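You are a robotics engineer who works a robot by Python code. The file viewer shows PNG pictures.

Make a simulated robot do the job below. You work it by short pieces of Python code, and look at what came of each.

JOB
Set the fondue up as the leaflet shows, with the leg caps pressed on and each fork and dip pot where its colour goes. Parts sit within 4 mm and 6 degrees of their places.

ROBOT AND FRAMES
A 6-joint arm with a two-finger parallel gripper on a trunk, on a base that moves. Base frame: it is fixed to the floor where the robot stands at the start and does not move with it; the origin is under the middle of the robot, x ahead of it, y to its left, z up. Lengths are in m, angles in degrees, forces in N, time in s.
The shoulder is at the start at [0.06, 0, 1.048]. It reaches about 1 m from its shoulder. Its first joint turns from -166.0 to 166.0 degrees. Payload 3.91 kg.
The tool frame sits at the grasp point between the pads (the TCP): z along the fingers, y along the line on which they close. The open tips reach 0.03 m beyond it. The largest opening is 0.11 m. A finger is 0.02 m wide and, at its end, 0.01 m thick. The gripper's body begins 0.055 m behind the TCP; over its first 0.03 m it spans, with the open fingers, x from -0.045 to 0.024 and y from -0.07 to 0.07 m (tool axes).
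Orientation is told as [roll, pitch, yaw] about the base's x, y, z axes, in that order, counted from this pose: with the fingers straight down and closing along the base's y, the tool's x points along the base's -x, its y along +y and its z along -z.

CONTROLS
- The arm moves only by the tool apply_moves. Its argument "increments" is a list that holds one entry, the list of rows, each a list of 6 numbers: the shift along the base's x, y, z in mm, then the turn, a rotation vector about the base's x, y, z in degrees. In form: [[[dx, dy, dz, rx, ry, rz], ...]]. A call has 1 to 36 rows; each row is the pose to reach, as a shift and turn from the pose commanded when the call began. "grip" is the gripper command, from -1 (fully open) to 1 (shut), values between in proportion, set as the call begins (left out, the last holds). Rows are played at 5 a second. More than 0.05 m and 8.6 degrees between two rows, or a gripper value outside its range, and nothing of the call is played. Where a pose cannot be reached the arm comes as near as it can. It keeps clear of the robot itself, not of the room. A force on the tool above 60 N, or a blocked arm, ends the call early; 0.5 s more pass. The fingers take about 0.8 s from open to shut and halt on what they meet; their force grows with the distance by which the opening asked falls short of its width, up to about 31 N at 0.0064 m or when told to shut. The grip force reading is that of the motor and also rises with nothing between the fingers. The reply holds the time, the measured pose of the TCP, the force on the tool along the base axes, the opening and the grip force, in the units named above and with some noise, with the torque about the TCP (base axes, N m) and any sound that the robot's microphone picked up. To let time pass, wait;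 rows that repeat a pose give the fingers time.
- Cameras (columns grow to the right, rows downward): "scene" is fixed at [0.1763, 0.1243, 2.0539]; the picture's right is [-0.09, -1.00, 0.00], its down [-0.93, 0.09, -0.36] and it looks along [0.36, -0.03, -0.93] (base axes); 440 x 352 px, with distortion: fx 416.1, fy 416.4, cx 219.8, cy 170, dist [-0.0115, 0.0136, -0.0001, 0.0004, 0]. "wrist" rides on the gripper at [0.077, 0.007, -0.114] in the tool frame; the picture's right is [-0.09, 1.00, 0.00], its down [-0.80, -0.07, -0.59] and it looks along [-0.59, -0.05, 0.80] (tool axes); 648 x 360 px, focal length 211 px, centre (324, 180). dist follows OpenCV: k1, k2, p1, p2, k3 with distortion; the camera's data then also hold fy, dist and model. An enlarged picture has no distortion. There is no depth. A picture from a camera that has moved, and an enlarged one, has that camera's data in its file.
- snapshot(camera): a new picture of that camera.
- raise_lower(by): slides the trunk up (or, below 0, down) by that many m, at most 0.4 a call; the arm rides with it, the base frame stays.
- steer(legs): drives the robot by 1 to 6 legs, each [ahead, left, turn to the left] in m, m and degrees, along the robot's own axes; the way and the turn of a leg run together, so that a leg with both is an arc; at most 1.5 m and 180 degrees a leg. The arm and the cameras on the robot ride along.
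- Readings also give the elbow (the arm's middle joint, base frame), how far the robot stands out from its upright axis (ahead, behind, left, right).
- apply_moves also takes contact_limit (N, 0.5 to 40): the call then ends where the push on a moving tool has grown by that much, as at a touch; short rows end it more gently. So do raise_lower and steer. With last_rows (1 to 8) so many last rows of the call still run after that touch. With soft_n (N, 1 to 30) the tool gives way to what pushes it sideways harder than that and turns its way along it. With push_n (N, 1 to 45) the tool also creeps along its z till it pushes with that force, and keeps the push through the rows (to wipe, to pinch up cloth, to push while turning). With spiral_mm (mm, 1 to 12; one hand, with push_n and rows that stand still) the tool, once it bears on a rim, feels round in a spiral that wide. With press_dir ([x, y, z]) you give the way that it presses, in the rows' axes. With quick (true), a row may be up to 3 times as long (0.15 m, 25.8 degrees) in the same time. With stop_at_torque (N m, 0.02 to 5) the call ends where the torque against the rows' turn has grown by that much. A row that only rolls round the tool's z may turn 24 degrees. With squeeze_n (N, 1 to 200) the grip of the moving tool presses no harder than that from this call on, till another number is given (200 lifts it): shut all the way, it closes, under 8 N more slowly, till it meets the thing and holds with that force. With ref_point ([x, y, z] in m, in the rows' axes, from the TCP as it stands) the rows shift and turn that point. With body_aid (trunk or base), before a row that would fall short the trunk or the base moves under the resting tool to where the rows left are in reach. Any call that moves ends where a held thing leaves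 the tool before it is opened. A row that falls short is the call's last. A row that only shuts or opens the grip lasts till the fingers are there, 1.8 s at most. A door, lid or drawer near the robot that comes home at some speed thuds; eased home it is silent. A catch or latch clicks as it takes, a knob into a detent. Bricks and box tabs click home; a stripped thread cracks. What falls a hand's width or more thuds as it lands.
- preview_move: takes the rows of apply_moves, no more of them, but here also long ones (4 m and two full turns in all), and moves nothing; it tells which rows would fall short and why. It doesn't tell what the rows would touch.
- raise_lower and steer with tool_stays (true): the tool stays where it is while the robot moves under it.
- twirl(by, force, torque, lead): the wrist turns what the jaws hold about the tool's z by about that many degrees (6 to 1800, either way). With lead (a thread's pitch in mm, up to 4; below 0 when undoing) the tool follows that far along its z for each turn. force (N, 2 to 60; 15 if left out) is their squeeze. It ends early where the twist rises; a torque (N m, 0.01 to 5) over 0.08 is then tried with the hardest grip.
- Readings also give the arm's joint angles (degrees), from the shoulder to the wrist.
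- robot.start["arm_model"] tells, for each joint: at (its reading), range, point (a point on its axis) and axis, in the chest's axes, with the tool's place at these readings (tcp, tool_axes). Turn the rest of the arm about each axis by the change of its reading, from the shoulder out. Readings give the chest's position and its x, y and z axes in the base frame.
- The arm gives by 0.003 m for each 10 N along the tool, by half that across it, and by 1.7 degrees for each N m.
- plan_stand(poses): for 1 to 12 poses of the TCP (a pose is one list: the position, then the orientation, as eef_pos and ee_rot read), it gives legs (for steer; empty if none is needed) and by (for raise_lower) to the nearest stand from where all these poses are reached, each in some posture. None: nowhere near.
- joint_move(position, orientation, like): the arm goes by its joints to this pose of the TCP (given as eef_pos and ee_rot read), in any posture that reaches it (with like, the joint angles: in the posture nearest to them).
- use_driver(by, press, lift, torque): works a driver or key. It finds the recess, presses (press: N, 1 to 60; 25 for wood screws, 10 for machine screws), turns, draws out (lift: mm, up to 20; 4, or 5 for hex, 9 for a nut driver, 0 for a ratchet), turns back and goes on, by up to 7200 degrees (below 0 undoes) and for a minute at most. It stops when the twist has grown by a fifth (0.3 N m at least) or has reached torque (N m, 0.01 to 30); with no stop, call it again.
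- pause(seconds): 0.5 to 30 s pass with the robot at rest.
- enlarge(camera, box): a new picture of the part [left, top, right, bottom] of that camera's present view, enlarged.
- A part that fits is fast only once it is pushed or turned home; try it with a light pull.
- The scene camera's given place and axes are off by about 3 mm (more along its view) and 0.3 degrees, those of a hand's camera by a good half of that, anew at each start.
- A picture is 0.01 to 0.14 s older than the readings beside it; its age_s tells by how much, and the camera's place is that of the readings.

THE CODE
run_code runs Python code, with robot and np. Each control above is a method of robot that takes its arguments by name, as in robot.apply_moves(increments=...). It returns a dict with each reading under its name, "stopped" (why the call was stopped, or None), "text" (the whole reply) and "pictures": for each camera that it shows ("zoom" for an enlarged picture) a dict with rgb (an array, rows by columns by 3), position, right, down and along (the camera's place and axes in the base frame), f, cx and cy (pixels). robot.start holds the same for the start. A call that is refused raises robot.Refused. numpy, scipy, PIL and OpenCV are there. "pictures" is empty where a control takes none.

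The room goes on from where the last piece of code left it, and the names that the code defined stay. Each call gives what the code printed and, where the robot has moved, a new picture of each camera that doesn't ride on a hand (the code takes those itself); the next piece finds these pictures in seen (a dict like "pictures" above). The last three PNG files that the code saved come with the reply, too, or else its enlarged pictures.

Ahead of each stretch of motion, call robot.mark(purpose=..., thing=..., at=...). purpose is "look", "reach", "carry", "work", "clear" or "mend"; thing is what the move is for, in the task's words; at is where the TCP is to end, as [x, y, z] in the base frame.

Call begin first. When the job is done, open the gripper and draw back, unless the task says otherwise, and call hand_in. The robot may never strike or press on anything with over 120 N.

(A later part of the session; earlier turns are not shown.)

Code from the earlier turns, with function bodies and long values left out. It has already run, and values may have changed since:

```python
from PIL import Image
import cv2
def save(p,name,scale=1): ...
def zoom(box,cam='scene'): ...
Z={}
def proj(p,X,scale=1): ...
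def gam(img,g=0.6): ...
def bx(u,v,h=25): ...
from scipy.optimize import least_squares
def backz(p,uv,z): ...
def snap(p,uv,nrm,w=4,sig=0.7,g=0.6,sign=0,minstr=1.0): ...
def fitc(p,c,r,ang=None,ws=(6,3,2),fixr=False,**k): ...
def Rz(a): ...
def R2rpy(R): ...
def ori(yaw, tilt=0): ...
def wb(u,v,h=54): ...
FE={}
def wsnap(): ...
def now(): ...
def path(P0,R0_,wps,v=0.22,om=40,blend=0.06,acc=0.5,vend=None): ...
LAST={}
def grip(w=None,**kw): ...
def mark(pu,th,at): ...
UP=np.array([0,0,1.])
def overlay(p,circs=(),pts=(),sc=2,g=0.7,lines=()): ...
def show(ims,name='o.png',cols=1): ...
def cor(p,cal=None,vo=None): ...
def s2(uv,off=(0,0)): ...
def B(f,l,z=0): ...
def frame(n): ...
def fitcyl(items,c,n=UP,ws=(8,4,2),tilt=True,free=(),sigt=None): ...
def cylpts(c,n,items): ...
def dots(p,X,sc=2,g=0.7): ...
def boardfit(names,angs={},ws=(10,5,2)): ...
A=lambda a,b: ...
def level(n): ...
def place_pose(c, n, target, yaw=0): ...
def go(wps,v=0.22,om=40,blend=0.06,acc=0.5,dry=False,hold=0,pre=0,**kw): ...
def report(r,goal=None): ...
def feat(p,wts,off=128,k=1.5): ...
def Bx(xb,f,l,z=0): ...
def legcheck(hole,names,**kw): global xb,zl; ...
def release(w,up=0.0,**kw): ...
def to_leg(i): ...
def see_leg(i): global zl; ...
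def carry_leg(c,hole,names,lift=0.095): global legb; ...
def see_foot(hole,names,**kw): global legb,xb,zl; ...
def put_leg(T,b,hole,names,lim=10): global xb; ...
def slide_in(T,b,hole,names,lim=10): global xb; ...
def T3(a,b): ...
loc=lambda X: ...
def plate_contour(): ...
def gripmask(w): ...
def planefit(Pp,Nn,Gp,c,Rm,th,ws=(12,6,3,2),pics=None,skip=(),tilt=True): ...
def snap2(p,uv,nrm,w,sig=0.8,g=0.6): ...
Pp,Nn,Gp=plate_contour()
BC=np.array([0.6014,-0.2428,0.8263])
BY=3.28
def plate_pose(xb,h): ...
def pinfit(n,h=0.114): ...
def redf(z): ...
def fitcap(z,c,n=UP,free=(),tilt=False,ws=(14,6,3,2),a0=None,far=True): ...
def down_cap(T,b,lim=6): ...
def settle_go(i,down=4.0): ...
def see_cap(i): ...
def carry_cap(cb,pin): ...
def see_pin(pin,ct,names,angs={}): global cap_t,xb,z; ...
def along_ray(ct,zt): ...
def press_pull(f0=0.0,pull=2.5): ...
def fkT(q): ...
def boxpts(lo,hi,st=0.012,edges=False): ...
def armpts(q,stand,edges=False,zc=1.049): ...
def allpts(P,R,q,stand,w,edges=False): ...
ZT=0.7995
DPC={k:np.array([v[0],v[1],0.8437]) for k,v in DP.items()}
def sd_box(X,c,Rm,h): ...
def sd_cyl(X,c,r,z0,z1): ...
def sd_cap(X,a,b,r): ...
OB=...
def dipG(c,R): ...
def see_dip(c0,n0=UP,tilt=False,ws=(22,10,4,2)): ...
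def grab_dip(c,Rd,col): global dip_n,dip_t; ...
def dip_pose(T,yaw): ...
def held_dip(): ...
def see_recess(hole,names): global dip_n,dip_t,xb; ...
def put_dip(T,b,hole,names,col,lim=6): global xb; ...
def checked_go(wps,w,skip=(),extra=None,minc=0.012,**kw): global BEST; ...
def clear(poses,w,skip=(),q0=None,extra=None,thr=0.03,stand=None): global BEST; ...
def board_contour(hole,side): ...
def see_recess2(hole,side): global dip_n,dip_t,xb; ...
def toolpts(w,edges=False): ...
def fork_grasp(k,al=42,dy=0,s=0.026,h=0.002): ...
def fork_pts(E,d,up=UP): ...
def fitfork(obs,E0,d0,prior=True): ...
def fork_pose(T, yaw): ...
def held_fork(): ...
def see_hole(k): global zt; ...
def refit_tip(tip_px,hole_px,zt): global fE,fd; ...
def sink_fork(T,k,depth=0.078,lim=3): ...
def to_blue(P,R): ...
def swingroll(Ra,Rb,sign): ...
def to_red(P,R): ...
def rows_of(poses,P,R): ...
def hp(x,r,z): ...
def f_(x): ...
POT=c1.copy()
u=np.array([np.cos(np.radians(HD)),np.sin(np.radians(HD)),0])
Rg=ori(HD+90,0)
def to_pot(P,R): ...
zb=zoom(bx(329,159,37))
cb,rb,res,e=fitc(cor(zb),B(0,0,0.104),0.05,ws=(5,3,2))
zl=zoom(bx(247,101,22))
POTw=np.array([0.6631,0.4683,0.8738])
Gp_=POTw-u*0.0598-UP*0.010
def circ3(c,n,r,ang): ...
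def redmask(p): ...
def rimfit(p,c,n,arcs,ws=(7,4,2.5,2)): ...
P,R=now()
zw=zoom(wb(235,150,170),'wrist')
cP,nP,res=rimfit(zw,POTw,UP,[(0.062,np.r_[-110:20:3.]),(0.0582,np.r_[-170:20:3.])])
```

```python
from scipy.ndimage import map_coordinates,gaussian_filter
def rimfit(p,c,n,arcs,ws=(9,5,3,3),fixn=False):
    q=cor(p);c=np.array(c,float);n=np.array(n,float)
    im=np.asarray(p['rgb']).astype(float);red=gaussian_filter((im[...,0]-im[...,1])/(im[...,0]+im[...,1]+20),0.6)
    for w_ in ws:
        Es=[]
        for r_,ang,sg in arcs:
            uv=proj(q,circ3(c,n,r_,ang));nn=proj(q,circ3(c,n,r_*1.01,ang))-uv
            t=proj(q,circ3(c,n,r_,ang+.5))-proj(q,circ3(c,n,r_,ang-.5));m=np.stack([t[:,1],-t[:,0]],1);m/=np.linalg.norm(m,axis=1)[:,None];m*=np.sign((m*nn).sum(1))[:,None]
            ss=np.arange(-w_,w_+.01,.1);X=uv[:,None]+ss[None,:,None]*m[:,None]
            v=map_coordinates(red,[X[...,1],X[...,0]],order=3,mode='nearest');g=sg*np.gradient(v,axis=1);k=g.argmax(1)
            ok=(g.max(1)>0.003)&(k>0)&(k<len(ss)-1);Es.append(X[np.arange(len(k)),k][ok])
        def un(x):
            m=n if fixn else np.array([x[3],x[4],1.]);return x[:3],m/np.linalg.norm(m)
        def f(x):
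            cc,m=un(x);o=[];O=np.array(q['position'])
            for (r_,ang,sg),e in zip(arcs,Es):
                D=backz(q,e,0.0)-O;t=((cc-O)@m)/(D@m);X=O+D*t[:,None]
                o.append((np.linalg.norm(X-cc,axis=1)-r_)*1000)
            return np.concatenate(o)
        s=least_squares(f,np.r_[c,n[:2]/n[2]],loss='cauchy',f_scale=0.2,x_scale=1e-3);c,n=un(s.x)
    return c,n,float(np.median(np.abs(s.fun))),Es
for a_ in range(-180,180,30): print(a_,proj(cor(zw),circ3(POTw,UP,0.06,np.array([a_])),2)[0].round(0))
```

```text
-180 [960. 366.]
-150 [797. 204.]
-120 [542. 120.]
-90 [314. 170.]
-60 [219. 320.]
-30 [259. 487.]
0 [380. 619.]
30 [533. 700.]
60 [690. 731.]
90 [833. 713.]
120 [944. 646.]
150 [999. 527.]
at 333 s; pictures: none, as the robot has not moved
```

```python
ARCS=[(0.062,np.r_[-100:-38:2.,-26:-2:2.],-1),(0.0582,np.r_[-170:-2:2.],1)]
cP,nP,res,Es=rimfit(zw,POTw+0.001*u,UP,ARCS);print(cP,np.degrees(nP[:2]),res,'in tool',R.T@(cP-P)*1000,np.degrees(R.T@nP))
c2_,n2_,res,Es=rimfit(zw,POTw+0.001*u,UP,ARCS,fixn=True);print(c2_,res,'in tool',R.T@(c2_-P)*1000)
show([dots(zw,np.vstack([circ3(cP,nP,r_,np.r_[0:360:5.]) for r_ in (0.062,0.0582)]))])
pC=R.T@(c2_-P);pN=R.T@UP;pU=R.T@u;pN0=pN.copy();nfit0=R.T@nP;cfit0=R.T@(cP-P)
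def held_pot():
    o=[];a=np.r_[0:360:15.];v=np.cross(pN,pU)
    for r_,h in ((0.062,0),(0.062,-0.028),(0.062,-0.055),(0.048,-0.073)):
        o.append(pC+h*pN+r_*(np.outer(np.cos(np.radians(a)),pU)+np.outer(np.sin(np.radians(a)),v)))
    for s in np.linspace(0.07,0.163,8):
        h=-0.0113+(s-0.085)*0.123
        for dv_,dh in ((0.01,0),(-0.01,0),(0,-0.01),(0,0.01)): o.append([pC+s*pU+dv_*v+(h+dh)*pN])
    return np.vstack(o)
def pot_pose(T):
    # tool pose with the rim's centre at T, upright, handle to the right
    Rt=ori(BY,0);Rt=level(Rt@pN)@Rt;h=Rt@pU;Rt=Rz(BY-90-np.degrees(np.arctan2(h[1],h[0])))@Rt
    return np.array(T)-Rt@pC,Rt
RIMH=0.8732-ZT
Ph,Rh=pot_pose(B(0,0,0.104+RIMH+0.012));print(Ph,R2rpy(Rh))
wps=[(P+[-0.01,-0.01,0.10],None,0.06),(np.array([0.585,0.17,1.065]),ori(32,0),0.12),(Ph+UP*0.045+[0,0.03,0],Rh,0.03),(Ph,Rh)]
ps=path(P,R,wps,v=0.2,om=30,acc=0.35)
qs=clear(ps,0.005,q0=LAST['r']['joint angles'],skip=('fpot','held/plate'),extra=held_pot(),thr=0.06)
for p_,r_ in ps: print(p_.round(3),(p_+r_@(pC-RIMH*pN)).round(3),OB['plate'](p_+held_pot()@r_.T).min().round(3))
print(robot.preview_move(increments=[rows_of(ps,P,R)])['text'])
```

```text
[0.6633 0.4661 0.8742] [ 0.1871 -0.1397] 0.054461716432932517 in tool [ -0.3185 -59.6992 -11.1128] [  0.1227  -0.2488 -57.2951]
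[0.6636 0.4661 0.8737] 0.061689536576141346 in tool [ -0.3871 -59.9242 -10.693 ]
[ 0.5978 -0.183   1.0053] [-0.0242  0.0592  3.0815]
n 23 ik err 0 q end [  2.9  19.7   0.  108.1   0.1  52.2  -0.8] min [-59.8  14.3   0.   37.9   0.   52.2  -4.2] max [  2.9  70.7   0.  108.1   0.1  75.5  17.1] step 7.4
    {'held/table': (8, 0), 'held/caps': (28, 22), 'held/fork_yellow': (32, 20), 'held/fork_red': (32, 19), 'held/fork_green': (35, 22), 'tip/table': (40, 0), 'tip/plate': (45, 22), 'held/fork_blue': (45, 22), 'tip/caps': (56, 22)}
[0.607 0.486 0.87 ] [0.663 0.465 0.807] 0.559
[0.605 0.484 0.891] [0.661 0.463 0.828] 0.556
[0.601 0.479 0.924] [0.657 0.458 0.861] 0.549
[0.598 0.464 0.954] [0.654 0.441 0.891] 0.528
[0.596 0.437 0.975] [0.65  0.411 0.912] 0.492
[0.594 0.4   0.989] [0.646 0.371 0.926] 0.442
[0.593 0.363 1.001] [0.642 0.329 0.938] 0.392
[0.591 0.325 1.014] [0.638 0.287 0.951] 0.343
[0.59  0.287 1.026] [0.633 0.246 0.963] 0.298
[0.588 0.249 1.038] [0.629 0.204 0.975] 0.256
[0.588 0.211 1.047] [0.624 0.163 0.984] 0.218
[0.587 0.172 1.054] [0.62  0.122 0.991] 0.184
[0.588 0.133 1.058] [0.617 0.081 0.995] 0.156
[0.588 0.094 1.06 ] [0.614 0.04  0.997] 0.137
[0.59  0.054 1.06 ] [ 0.612 -0.001  0.997] 0.127
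[0.591 0.015 1.058] [ 0.61  -0.042  0.995] 0.093
[ 0.593 -0.025  1.056] [ 0.608 -0.083  0.993] 0.069
[ 0.594 -0.065  1.054] [ 0.606 -0.124  0.991] 0.062
[ 0.596 -0.105  1.052] [ 0.604 -0.164  0.989] 0.06
[ 0.597 -0.143  1.048] [ 0.602 -0.203  0.985] 0.055
[ 0.598 -0.168  1.028] [ 0.601 -0.227  0.965] 0.036
[ 0.598 -0.179  1.011] [ 0.601 -0.239  0.948] 0.018
[ 0.598 -0.183  1.005] [ 0.601 -0.243  0.942] 0.013
every row is in reach
at 333 s; pictures: scene, o.png
```

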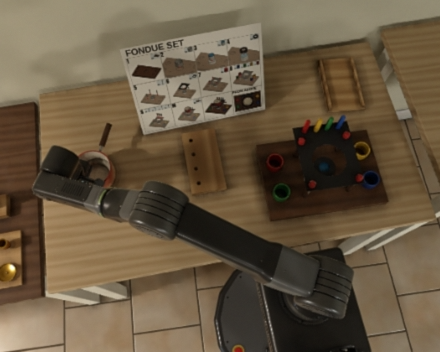

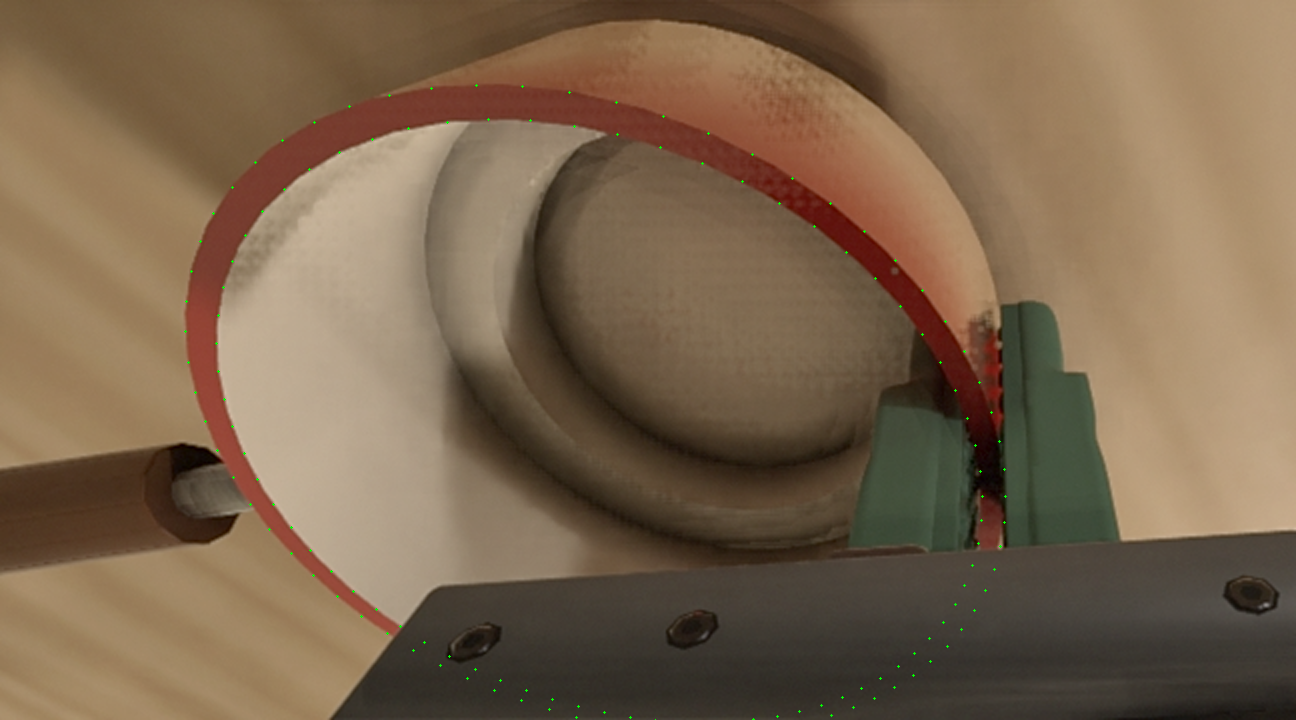

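```python
mark('carry','fondue pot',Ph)
go([(P+[-0.004,-0.004,0.045],None)],v=0.1,acc=0.3)
P,R=now();zw=zoom(wb(235,150,170),'wrist')
def inhand(zw):
    P,R=now();c,n,res,Es=rimfit(zw,P+R@pC,R@pN,[(r_,(a_+0),s) for r_,a_,s in arcs_now(R)],ws=(12,8,4,3,3))
    print('rim',c,'lean',np.degrees(n[:2]),'res',res,'in tool',R.T@(c-P)*1000,np.degrees(R.T@n-nfit0));return c,n
def arcs_now(R):
    yaw=np.degrees(np.arctan2(-R[0,1],R[1,1]));return [(r_,a_+(yaw-69.05),s) for r_,a_,s in ARCS]
cP,nP=inhand(zw)
show([dots(zw,np.vstack([circ3(cP,nP,r_,np.r_[0:360:5.]) for r_ in (0.062,0.0582)]))])
```

```text
t=334.5 tcp=[0.6047 0.4842 0.9087] rpy=[ 0.45 -0.29 69.19] F=[-0.3, -0.1, -5.2] M=[0.13, 0.34, 0.03] w=0.0048 gf=31.4 q=[-59.6, 67.1, 0.0, 38.5, 0.6, 74.1, -4.6] err=[1.2 1.1 0.7] [0.49 0.32 0.14]
rim [0.6609 0.4634 0.9191] lean [ 0.4522 -0.6409] res 0.05205889565689653 in tool [ -0.5825 -59.8882 -10.7866] [ 0.03    0.0479 -0.0001]
at 335 s; pictures: scene, o.png
```

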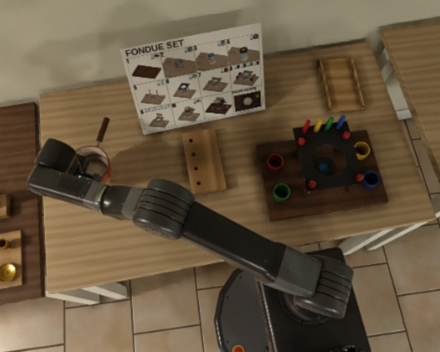

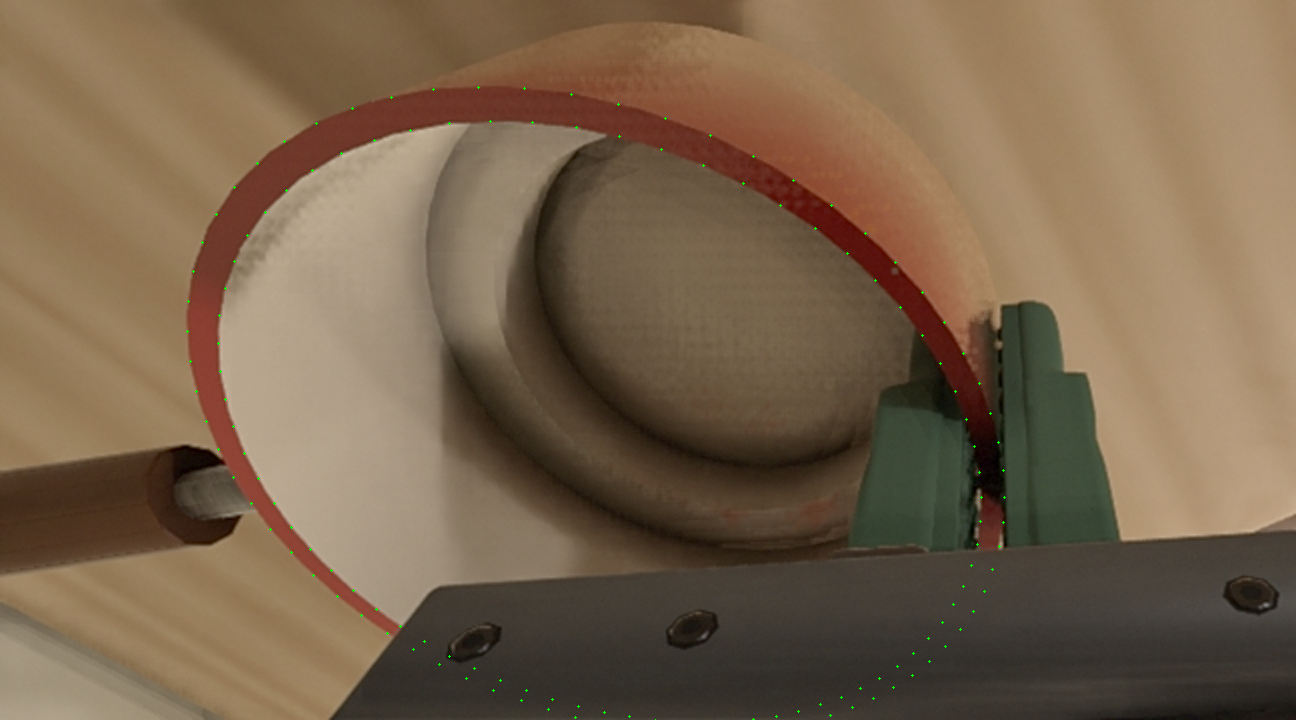

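```python
Ph,Rh=pot_pose(B(0,0,0.104+RIMH+0.013))
wps=[(P+[-0.007,-0.015,0.06],None,0.05),(np.array([0.585,0.17,1.065]),ori(32,0),0.12),(Ph+UP*0.045+[0,0.025,0],Rh,0.03),(Ph,Rh)]
ps=path(P,R,wps,v=0.2,om=30,acc=0.3)
clear(ps,0.005,q0=LAST['r']['joint angles'],skip=('fpot','held/plate'),extra=held_pot(),thr=0.05)
if BEST>0.02:
    mark('carry','fondue pot',Ph)
    go(wps,v=0.2,om=30,acc=0.3)
    P,R=now();zw=zoom(wb(235,150,170),'wrist');cP,nP=inhand(zw)
    w=wsnap()
    PL=B(0,0,0.104)+np.c_[Pp,0*Pp[:,0]]@Rz(BY).T
    show([dots(w,np.vstack([PL,circ3(cP,nP,0.062,np.r_[0:360:5.])]))])
    zp=zoom(bx(335,155,56));Image.fromarray(dots(zp,np.vstack([PL,circ3(cP,nP,0.062,np.r_[0:360:5.])]))).save('p.png')
```

```text
n 23 ik err 0 q end [  2.9  19.6   0.  108.1   0.1  52.4  -0.8] min [-59.6  14.3   0.   38.7   0.1  52.4  -4.6] max [  2.9  66.8   0.  108.1   0.5  75.5  17. ] step 7.2
    {'held/caps': (29, 22), 'held/fork_red': (31, 18), 'held/fork_yellow': (33, 20), 'held/fork_green': (35, 21), 'held/fork_blue': (45, 22), 'tip/plate': (46, 22)}
t=340.3 tcp=[ 0.5969 -0.1823  1.004 ] rpy=[-0.55  0.02  2.97] F=[-0.1, -0.2, -4.4] M=[0.39, 0.0, -0.02] w=0.0048 gf=30.8 q=[2.1, 19.7, 0.0, 108.2, -0.6, 52.2, 0.4] err=[-0.9  0.7 -2.2] [-0.52 -0.07 -0.11]
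rim [ 0.6004 -0.2414  1.0162] lean [ 0.1562 -0.0153] res 0.07686665894058448 in tool [ -0.4875 -59.3276 -11.5558] [-0.2604 -0.3224  0.0023]
at 340 s; pictures: scene, o.png, p.png
```

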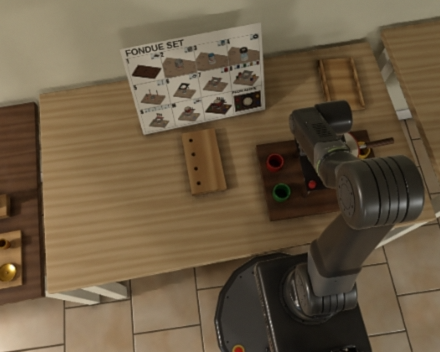

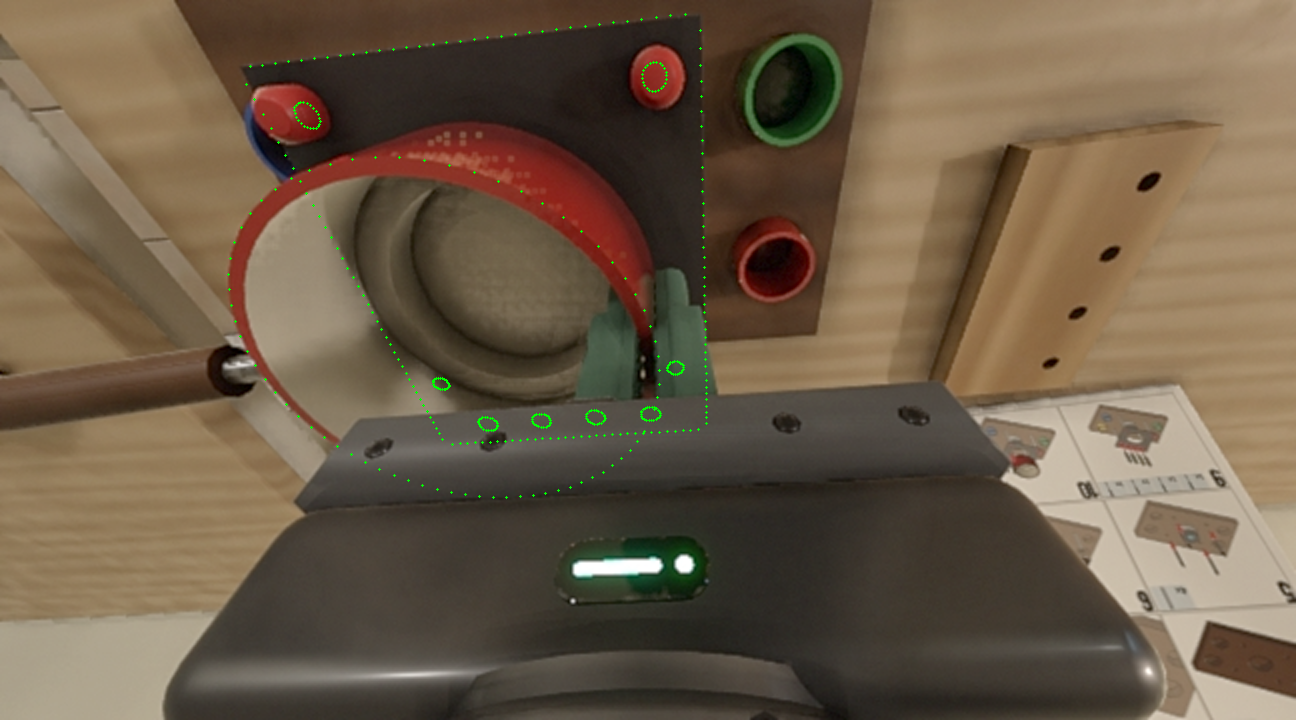

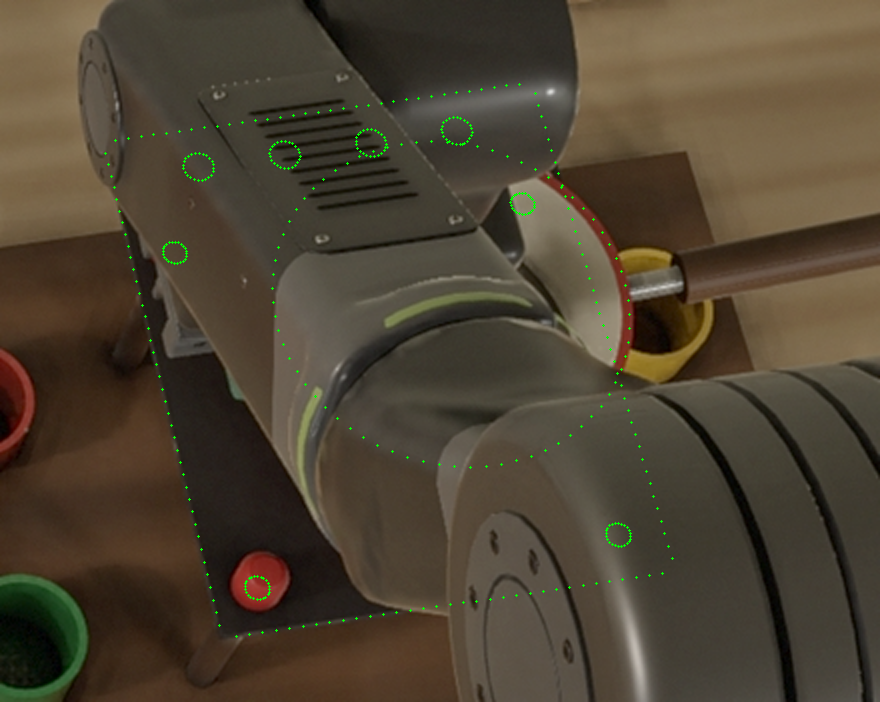

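```python
zq=zoom(wb(250,75,135),'wrist')
show([dots(zq,PL,g=0.6)])
hS=cP+0.085*(R@pU)-0.0113*UP;hE=cP+0.1606*(R@pU)-0.002*UP
zs=zoom(bx(370,148,32));Image.fromarray(overlay(zs,[np.r_[cP,0.062]],lines=[(hS,hE)],g=0.6)).save('p.png')
print(np.degrees(np.arctan2(*(R@pU)[1::-1])),BY-90)
```

```text
-86.83017855246004 -86.72
at 340 s; pictures: o.png, p.png
```

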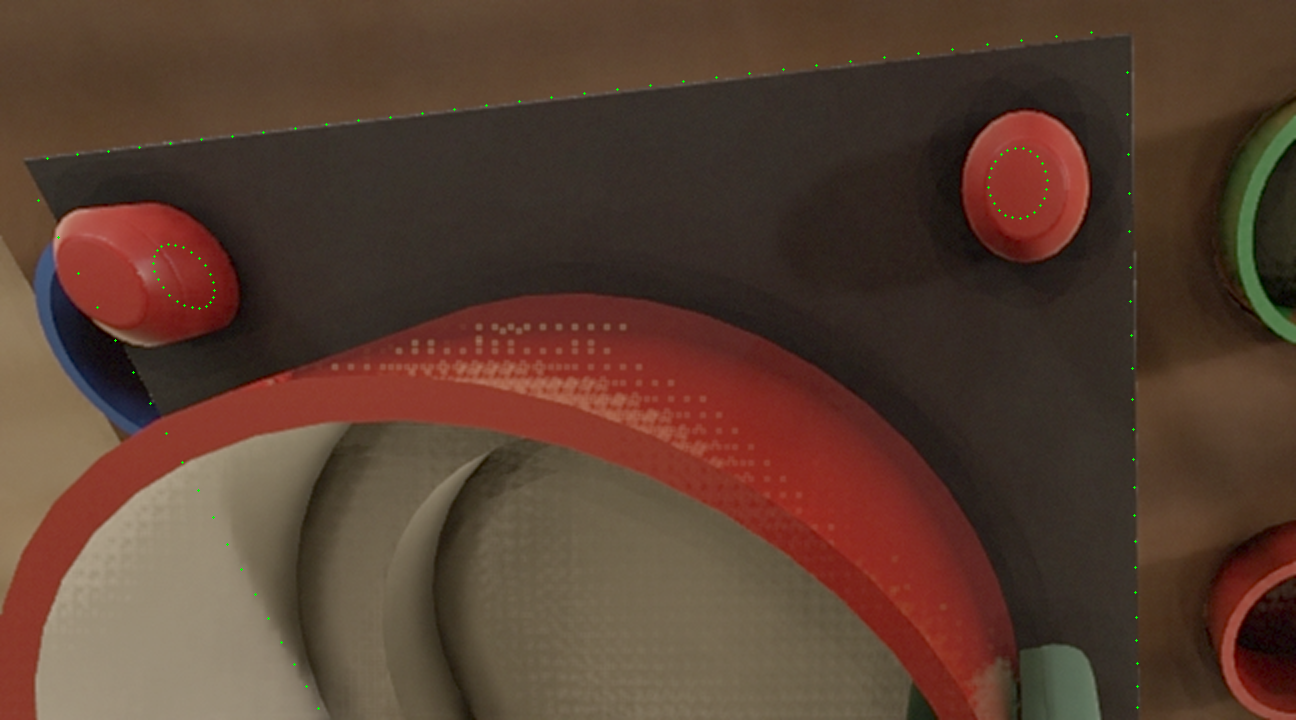

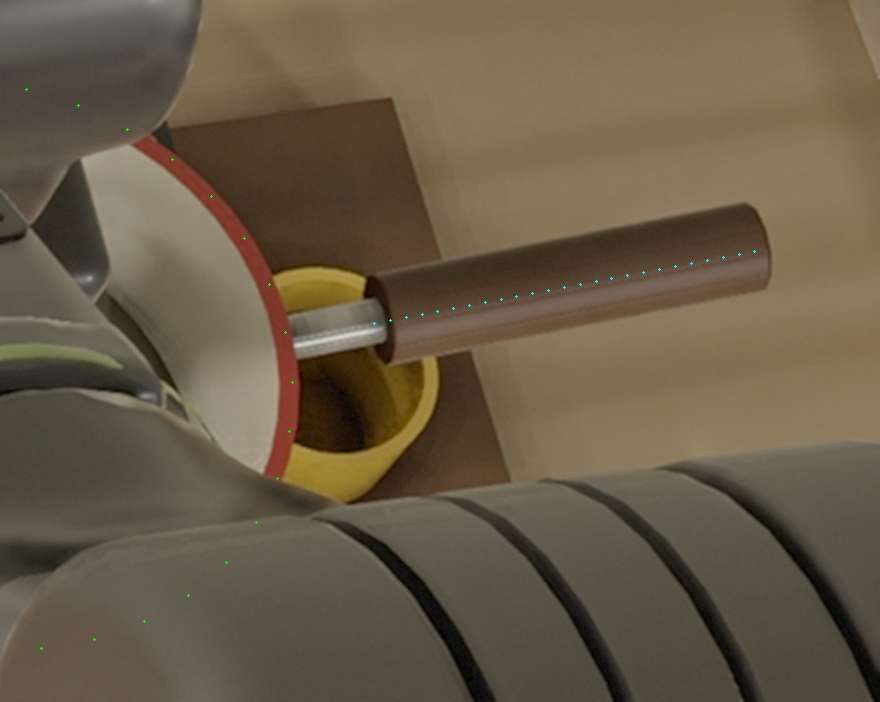

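```python
a=backz(cor(zq),s2([[1132,36],[24,159]]),BC[2]+0.104);print(a,B(-.085,.085,.104),B(-.085,-.085,.104))
P,R=now();off=(a.mean(0)-B(-.085,0,.104))*[1,1,0];print('plate offset',off*1000)
Hc=B(0,0,.104)+off
cen=(cP+(P+R@pC))/2
dxy=(Hc-cen)*[1,1,0];print('shift',dxy*1000)
zfoot=cen[2]-RIMH-Hc[2];print('foot above plate',zfoot)
Rt=level((nP+R@pN)/2)@R
poses=[(P+dxy+UP*(h-zfoot),Rt) for h in (0.007,0.003,-0.002,-0.008,-0.014,-0.018,-0.022)]
mark('carry','fondue pot',P+dxy+UP*(-0.018-zfoot))
report(robot.apply_moves(increments=[rows_of(poses,P,R)],contact_limit=5.5),poses[-1])
P,R=now();zw=zoom(wb(235,150,170),'wrist');cP,nP=inhand(zw)
print('foot depth',(cP[2]-RIMH-Hc[2])*1000,(cP-Hc)[:2]*1000)
w=wsnap();show([dots(w,np.vstack([PL,circ3(cP,nP,0.062,np.r_[0:360:5.])]))])
```

```text
[[ 0.5126 -0.1619  0.9303]
 [ 0.5211 -0.3311  0.9303]] [ 0.5117 -0.1628  0.9303] [ 0.5214 -0.3325  0.9303]
plate offset [0.3354 1.1604 0.    ]
shift [ 1.3291  0.0637 -0.    ]
foot above plate 0.011742345043634472
t=342.4 tcp=[ 0.5992 -0.1812  0.9767] rpy=[-0.39  0.13  3.06] F=[0.2, -0.1, -4.3] M=[0.37, 0.06, 0.01] w=0.0048 gf=31.3 q=[2.0, 23.1, 0.0, 109.7, -0.4, 47.3, 0.4] err=[1.  1.1 6.4] [-0.1   0.17  0.09]
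  >> ["stopped in row 7: the force on the tool changed by as much as was asked; the commanded pose now lies on the row's line, as far along as the tool got"]
rim [ 0.6028 -0.24    0.9891] lean [ 0.2317 -0.4058] res 0.08018640770021679 in tool [ -0.3903 -59.0818 -12.0222] [-0.199  -0.5551  0.005 ]
foot depth -14.909849049272616 [1.0758 1.5898]
at 342 s; pictures: scene, o.png
```

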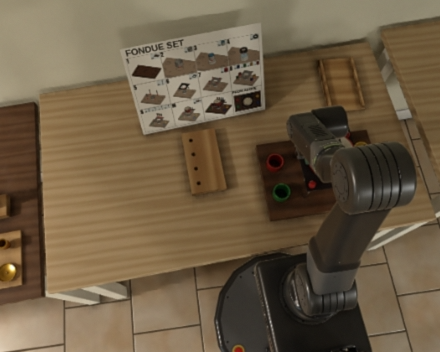

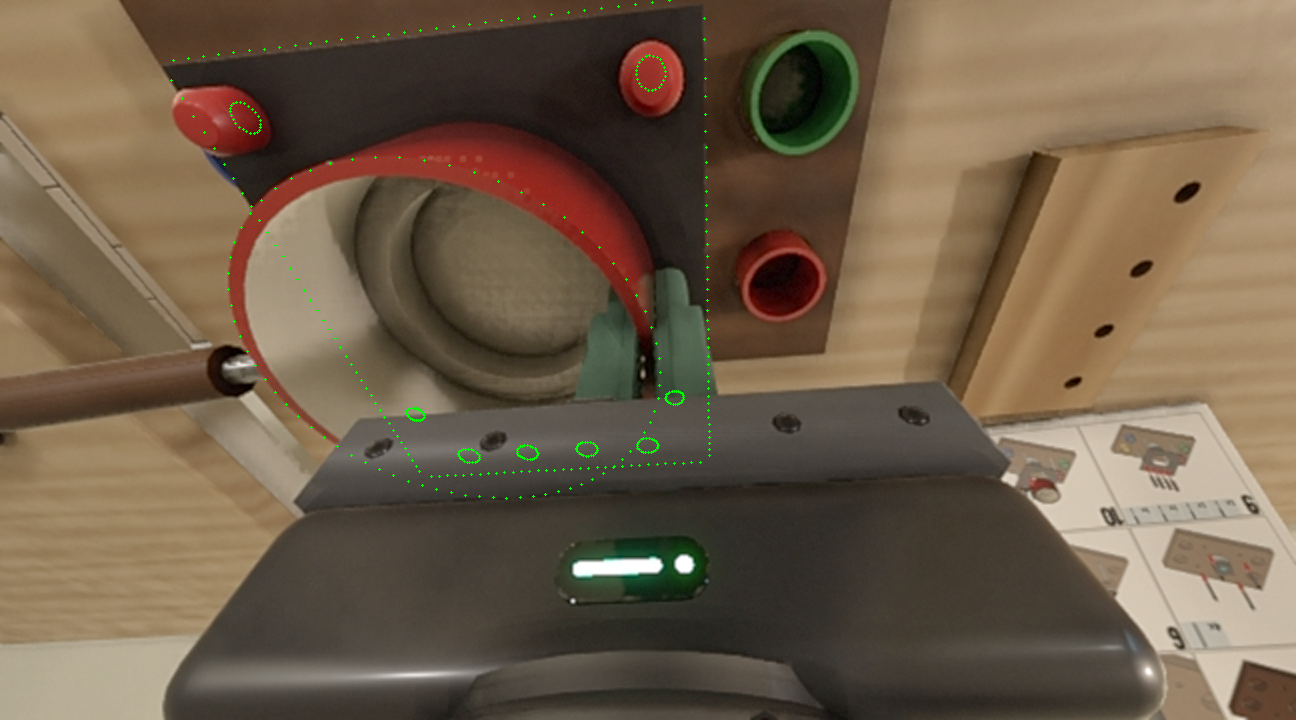

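```python
mark('carry','fondue pot',P-UP*0.0018)
report(robot.apply_moves(increments=[[[0,-0.5,-1.0,0,0,0],[0,-0.8,-1.8,0,0,0]]]))
P,R=now();zw=zoom(wb(235,150,170),'wrist');cP,nP=inhand(zw)
print('foot depth',(cP[2]-RIMH-Hc[2])*1000,(cP-Hc)[:2]*1000)
zq=zoom(wb(235,70,170),'wrist')
show([dots(zq,PL,g=0.6)])
```

```text
t=343.3 tcp=[ 0.5988 -0.183   0.9766] rpy=[-0.21  0.08  3.08] F=[0.3, 1.6, 0.8] M=[0.47, 0.03, -0.01] w=0.0048 gf=31.3 q=[2.3, 23.1, 0.0, 109.7, -0.2, 47.3, -0.1]
rim [ 0.6024 -0.2418  0.989 ] lean [ 0.2097 -0.6536] res 0.08061988719732655 in tool [ -0.3675 -59.0121 -12.1349] [-0.2198 -0.6249  0.0061]
foot depth -15.02689644309163 [ 0.646  -0.2054]
at 343 s; pictures: scene, o.png
```

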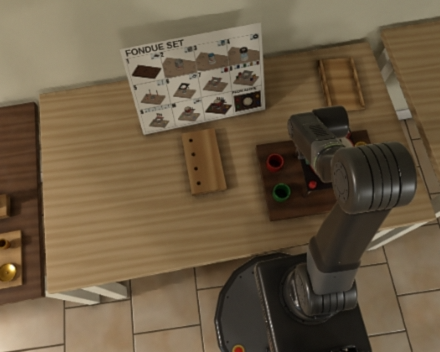

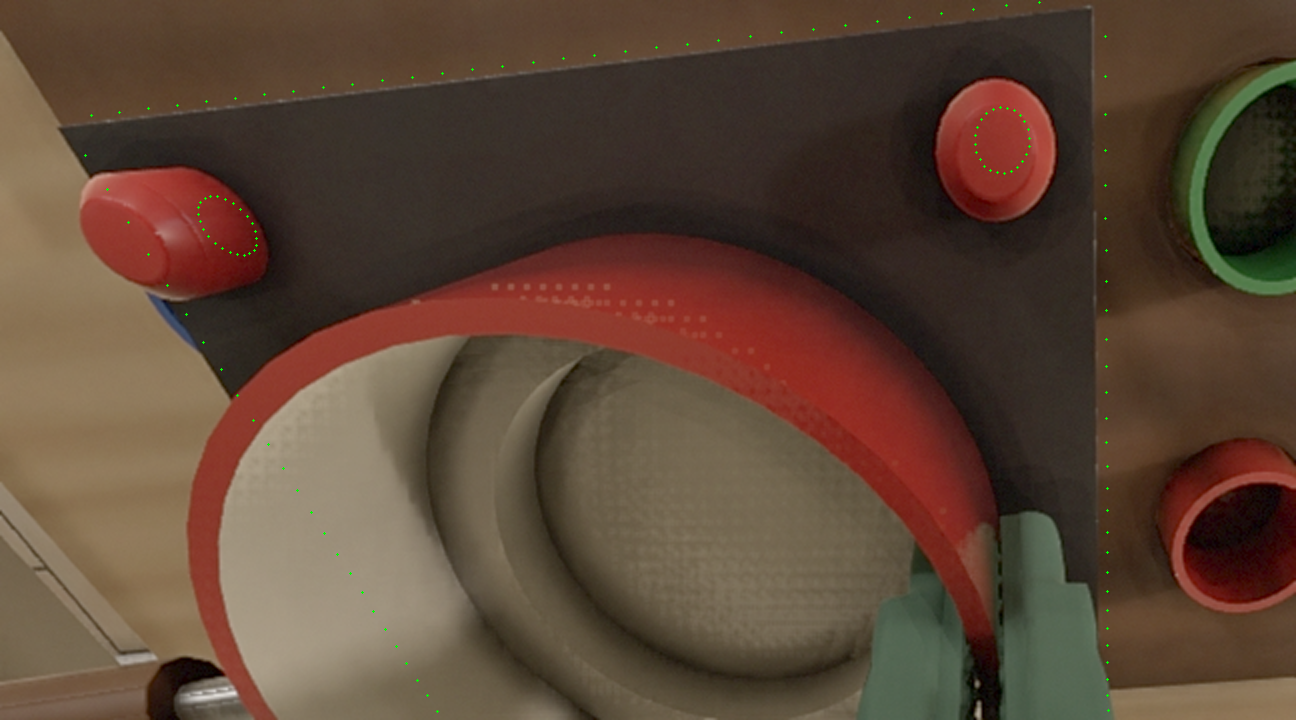

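```python
a=backz(cor(zq),s2([[1091,8],[61,128],[1098,580],[232,398]]),BC[2]+0.104);print(a,B(-.085,.085,.104),B(-.085,-.085,.104),np.linalg.norm(a[0]-a[1]))
print(DPC)
w=wsnap()
zd=zoom(wb(395,95,130),'wrist')
show([overlay(zd,[np.r_[DPC[k][:3],0.024] for k in ('green','red')],g=0.6)])
zp=zoom(bx(305,180,30));Image.fromarray(dots(zp,PL,g=0.5)).save('p.png')
Fs=[]
```

```text
[[ 0.5133 -0.1648  0.9303]
 [ 0.5226 -0.3337  0.9303]
 [ 0.6125 -0.1591  0.9303]
 [ 0.5665 -0.3313  0.9303]] [ 0.5117 -0.1628  0.9303] [ 0.5214 -0.3325  0.9303] 0.16914028156984268
{'blue': array([ 0.5595, -0.3854,  0.8523]), 'green': array([ 0.5435, -0.1059,  0.8523]), 'yellow': array([ 0.6593, -0.3797,  0.8523]), 'red': array([ 0.6433, -0.1002,  0.8523])}
at 343 s; pictures: o.png, p.png
```

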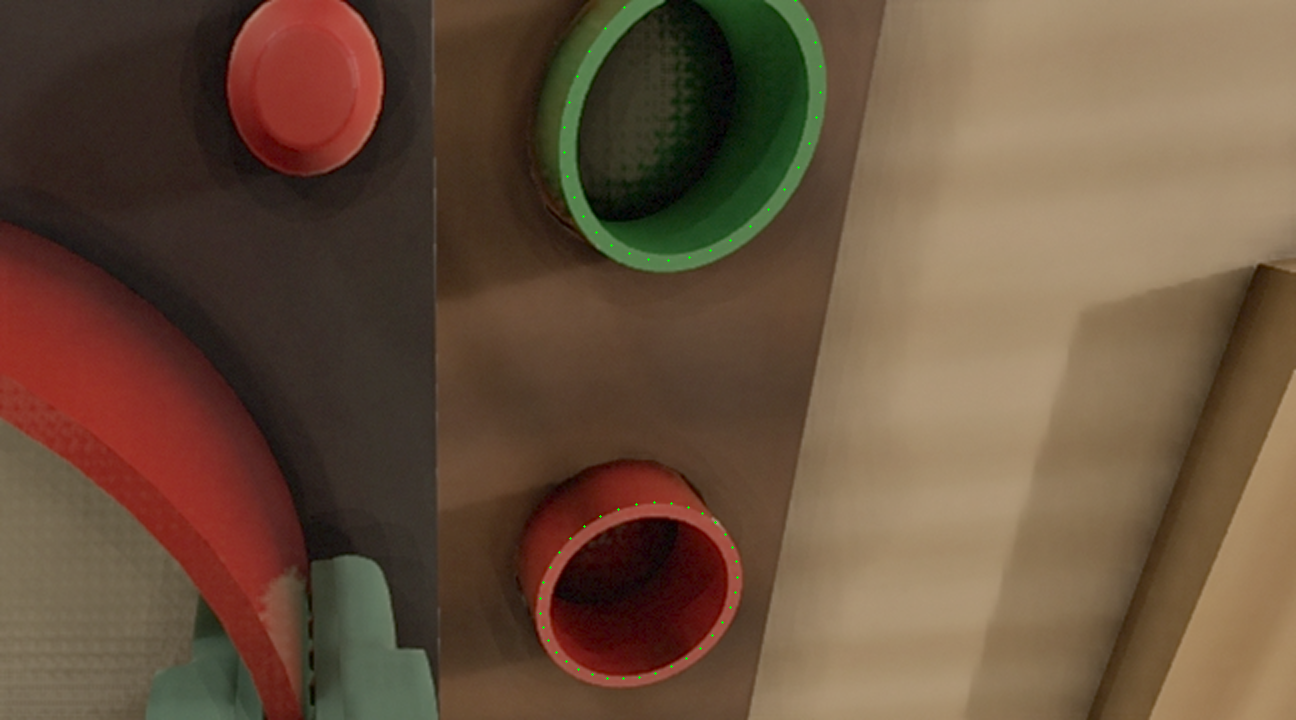

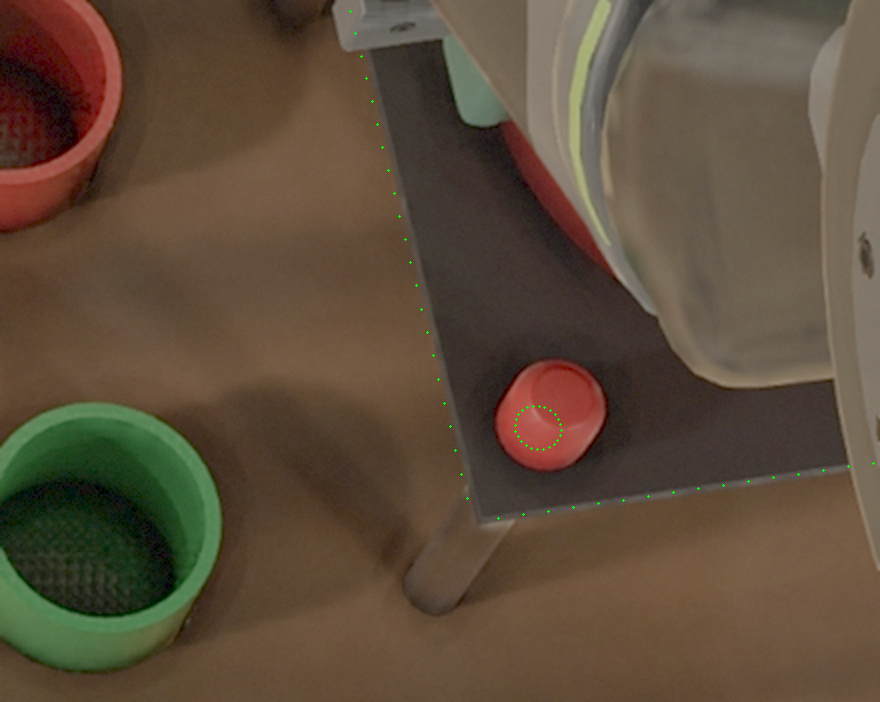

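```python
P,R=now()
mark('clear','fondue pot',P+UP*0.07)
release(0.026)
P,R=now();zw=zoom(wb(235,150,170),'wrist');cP,nP=inhand(zw)
print('foot depth',(cP[2]-RIMH-Hc[2])*1000,'centre vs nominal',(cP-B(0,0,0))[:2]*1000)
w=wsnap();show([dots(w,np.vstack([PL,circ3(cP,nP,0.062,np.r_[0:360:5.])]))])
zp=zoom(bx(305,180,30));Image.fromarray(dots(zp,PL,g=0.5)).save('p.png')
```

```text
t=344.4 tcp=[ 0.5984 -0.183   0.9751] rpy=[-0.29  0.11  3.  ] F=[0.3, 0.1, -0.2] M=[0.0, 0.04, 0.0] w=0.0254 gf=0.2 q=[2.2, 23.2, 0.0, 109.7, -0.3, 47.3, 0.2]
  >> ['mean force: [-0.24, -0.03, -0.6]']
rim [ 0.6013 -0.2422  0.9874] lean [ 0.0784 -0.5655] res 0.07337497113494434 in tool [  0.1785 -59.3274 -11.9744] [-0.0638 -0.6108  0.0058]
foot depth -16.631629195560382 centre vs nominal [-0.0762  0.5576]
at 344 s; pictures: scene, o.png, p.png
```

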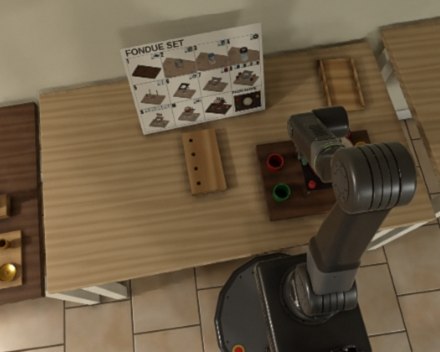

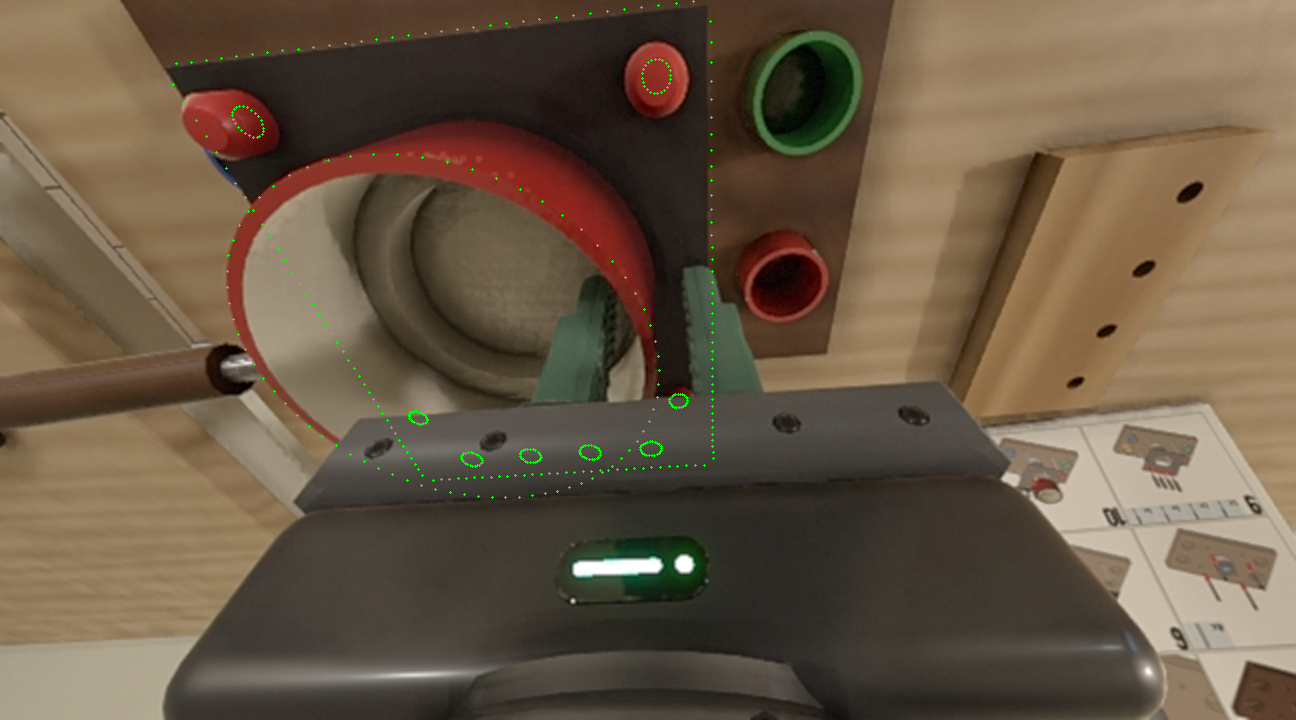

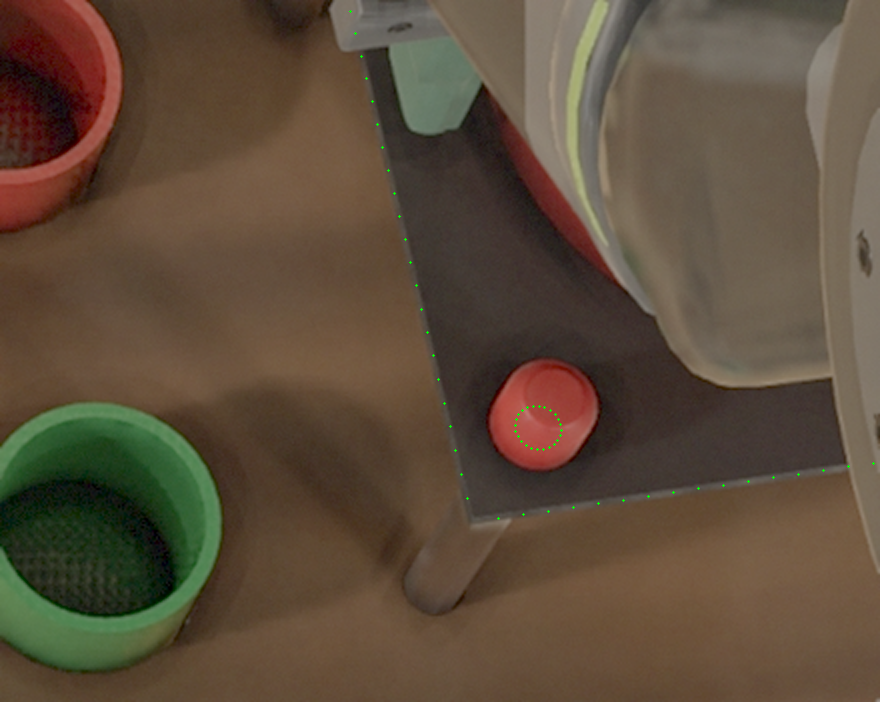

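```python
FE['potO']=np.r_[cP,0.062];cF=cP.copy();hdir=R@pU
def sd_ring(X):
    r=np.linalg.norm(X[:,:2]-cF[:2],axis=1)
    wall=np.hypot(np.maximum(np.abs(r-0.060)-0.002,0),np.maximum(X[:,2]-cF[2],0))
    floor=np.hypot(np.maximum(r-0.062,0),np.maximum(X[:,2]-(cF[2]-0.052),0))
    return np.minimum(wall,floor)
OB['fpot']=sd_ring
End=np.array([0.56,0.06,1.09])
wps=[(P+UP*0.085,None,0.03),(End,None)]
ps=path(P,R,wps,v=0.18,om=30,acc=0.4)
clear(ps,0.11,q0=LAST['r']['joint angles'],thr=0.04)
clear(ps,0.026,q0=LAST['r']['joint angles'],thr=0.04)
for p_,r_ in ps[:6]: print((p_-P).round(3))
```

```text
n 12 ik err 0 q end [-36.3  13.4   0.   99.1  -0.1  67.7  38.6] min [-36.3  11.1   0.   99.1  -0.3  48.   -0.4] max [  2.7  22.5   0.  109.6  -0.1  67.7  38.6] step 6.0
    {'tip/fpot': (17, 0), 'tip/plate': (22, 0), 'finger/fpot': (37, 0)}
n 12 ik err 0 q end [-36.3  13.4   0.   99.1  -0.1  67.7  38.6] min [-36.3  11.1   0.   99.1  -0.3  48.   -0.4] max [  2.7  22.5   0.  109.6  -0.1  67.7  38.6] step 6.0
    {'tip/fpot': (10, 0), 'finger/fpot': (10, 0), 'tip/plate': (22, 0)}
[0.    0.    0.007]
[0.    0.    0.029]
[-0.     0.001  0.063]
[-0.002  0.015  0.084]
[-0.007  0.046  0.091]
[-0.013  0.08   0.095]
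at 344 s; pictures: none, as the robot has not moved
```

```python
wps=[(P+UP*0.10,None,0.035),(np.array([0.56,0.08,1.10]),None)]
mark('clear','fondue pot',wps[-1][0])
go(wps,v=0.18,om=30,acc=0.4,grip=-1)
zp=zoom(bx(325,165,78));save(zp,'fin.png',2)
zs=zoom(bx(350,152,55))
cs,rs,res,e=fitc(cor(zs),np.r_[B(0,0,0)[:2],0.9303+RIMH-0.016],0.062,ws=(3,2,1.5));print('pot rim',cs,rs,res,'off',(cs-B(0,0,0))[:2]*1000)
hd=np.array([np.cos(np.radians(BY-90)),np.sin(np.radians(BY-90)),0]);c_=B(0,0,0.104+RIMH-0.016)
im=overlay(zs,[np.r_[c_,0.062]],lines=[(c_+0.085*hd-0.0113*UP,c_+0.1606*hd-0.002*UP)],g=0.6)
for u_,v_ in proj(cor(zs),PL,2): cv2.circle(im,(int(round(u_)),int(round(v_))),1,(0,255,0),-1)
Image.fromarray(im).save('p.png')
zw=zoom(wb(130,170,130),'wrist');Image.fromarray(cv2.resize(gam(zw['rgb'],0.7),None,fx=2,fy=2,interpolation=cv2.INTER_CUBIC)).save('w.png')
```

```text
t=348.1 tcp=[0.5615 0.0783 1.0998] rpy=[-0.33 -0.03  2.97] F=[0.6, 0.1, -0.1] M=[-0.01, 0.02, 0.01] w=0.1096 gf=0.1 q=[-38.4, 14.5, 0.0, 96.1, -0.2, 69.7, 40.6] err=[ 1.5 -1.7 -0.2] [-0.03 -0.13 -0.03]
pot rim [ 0.601  -0.2422  0.988 ] 0.06215374298489344 0.07311040843965486 off [-0.4289  0.5892]
at 348 s; pictures: scene, fin.png, p.png, w.png
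```

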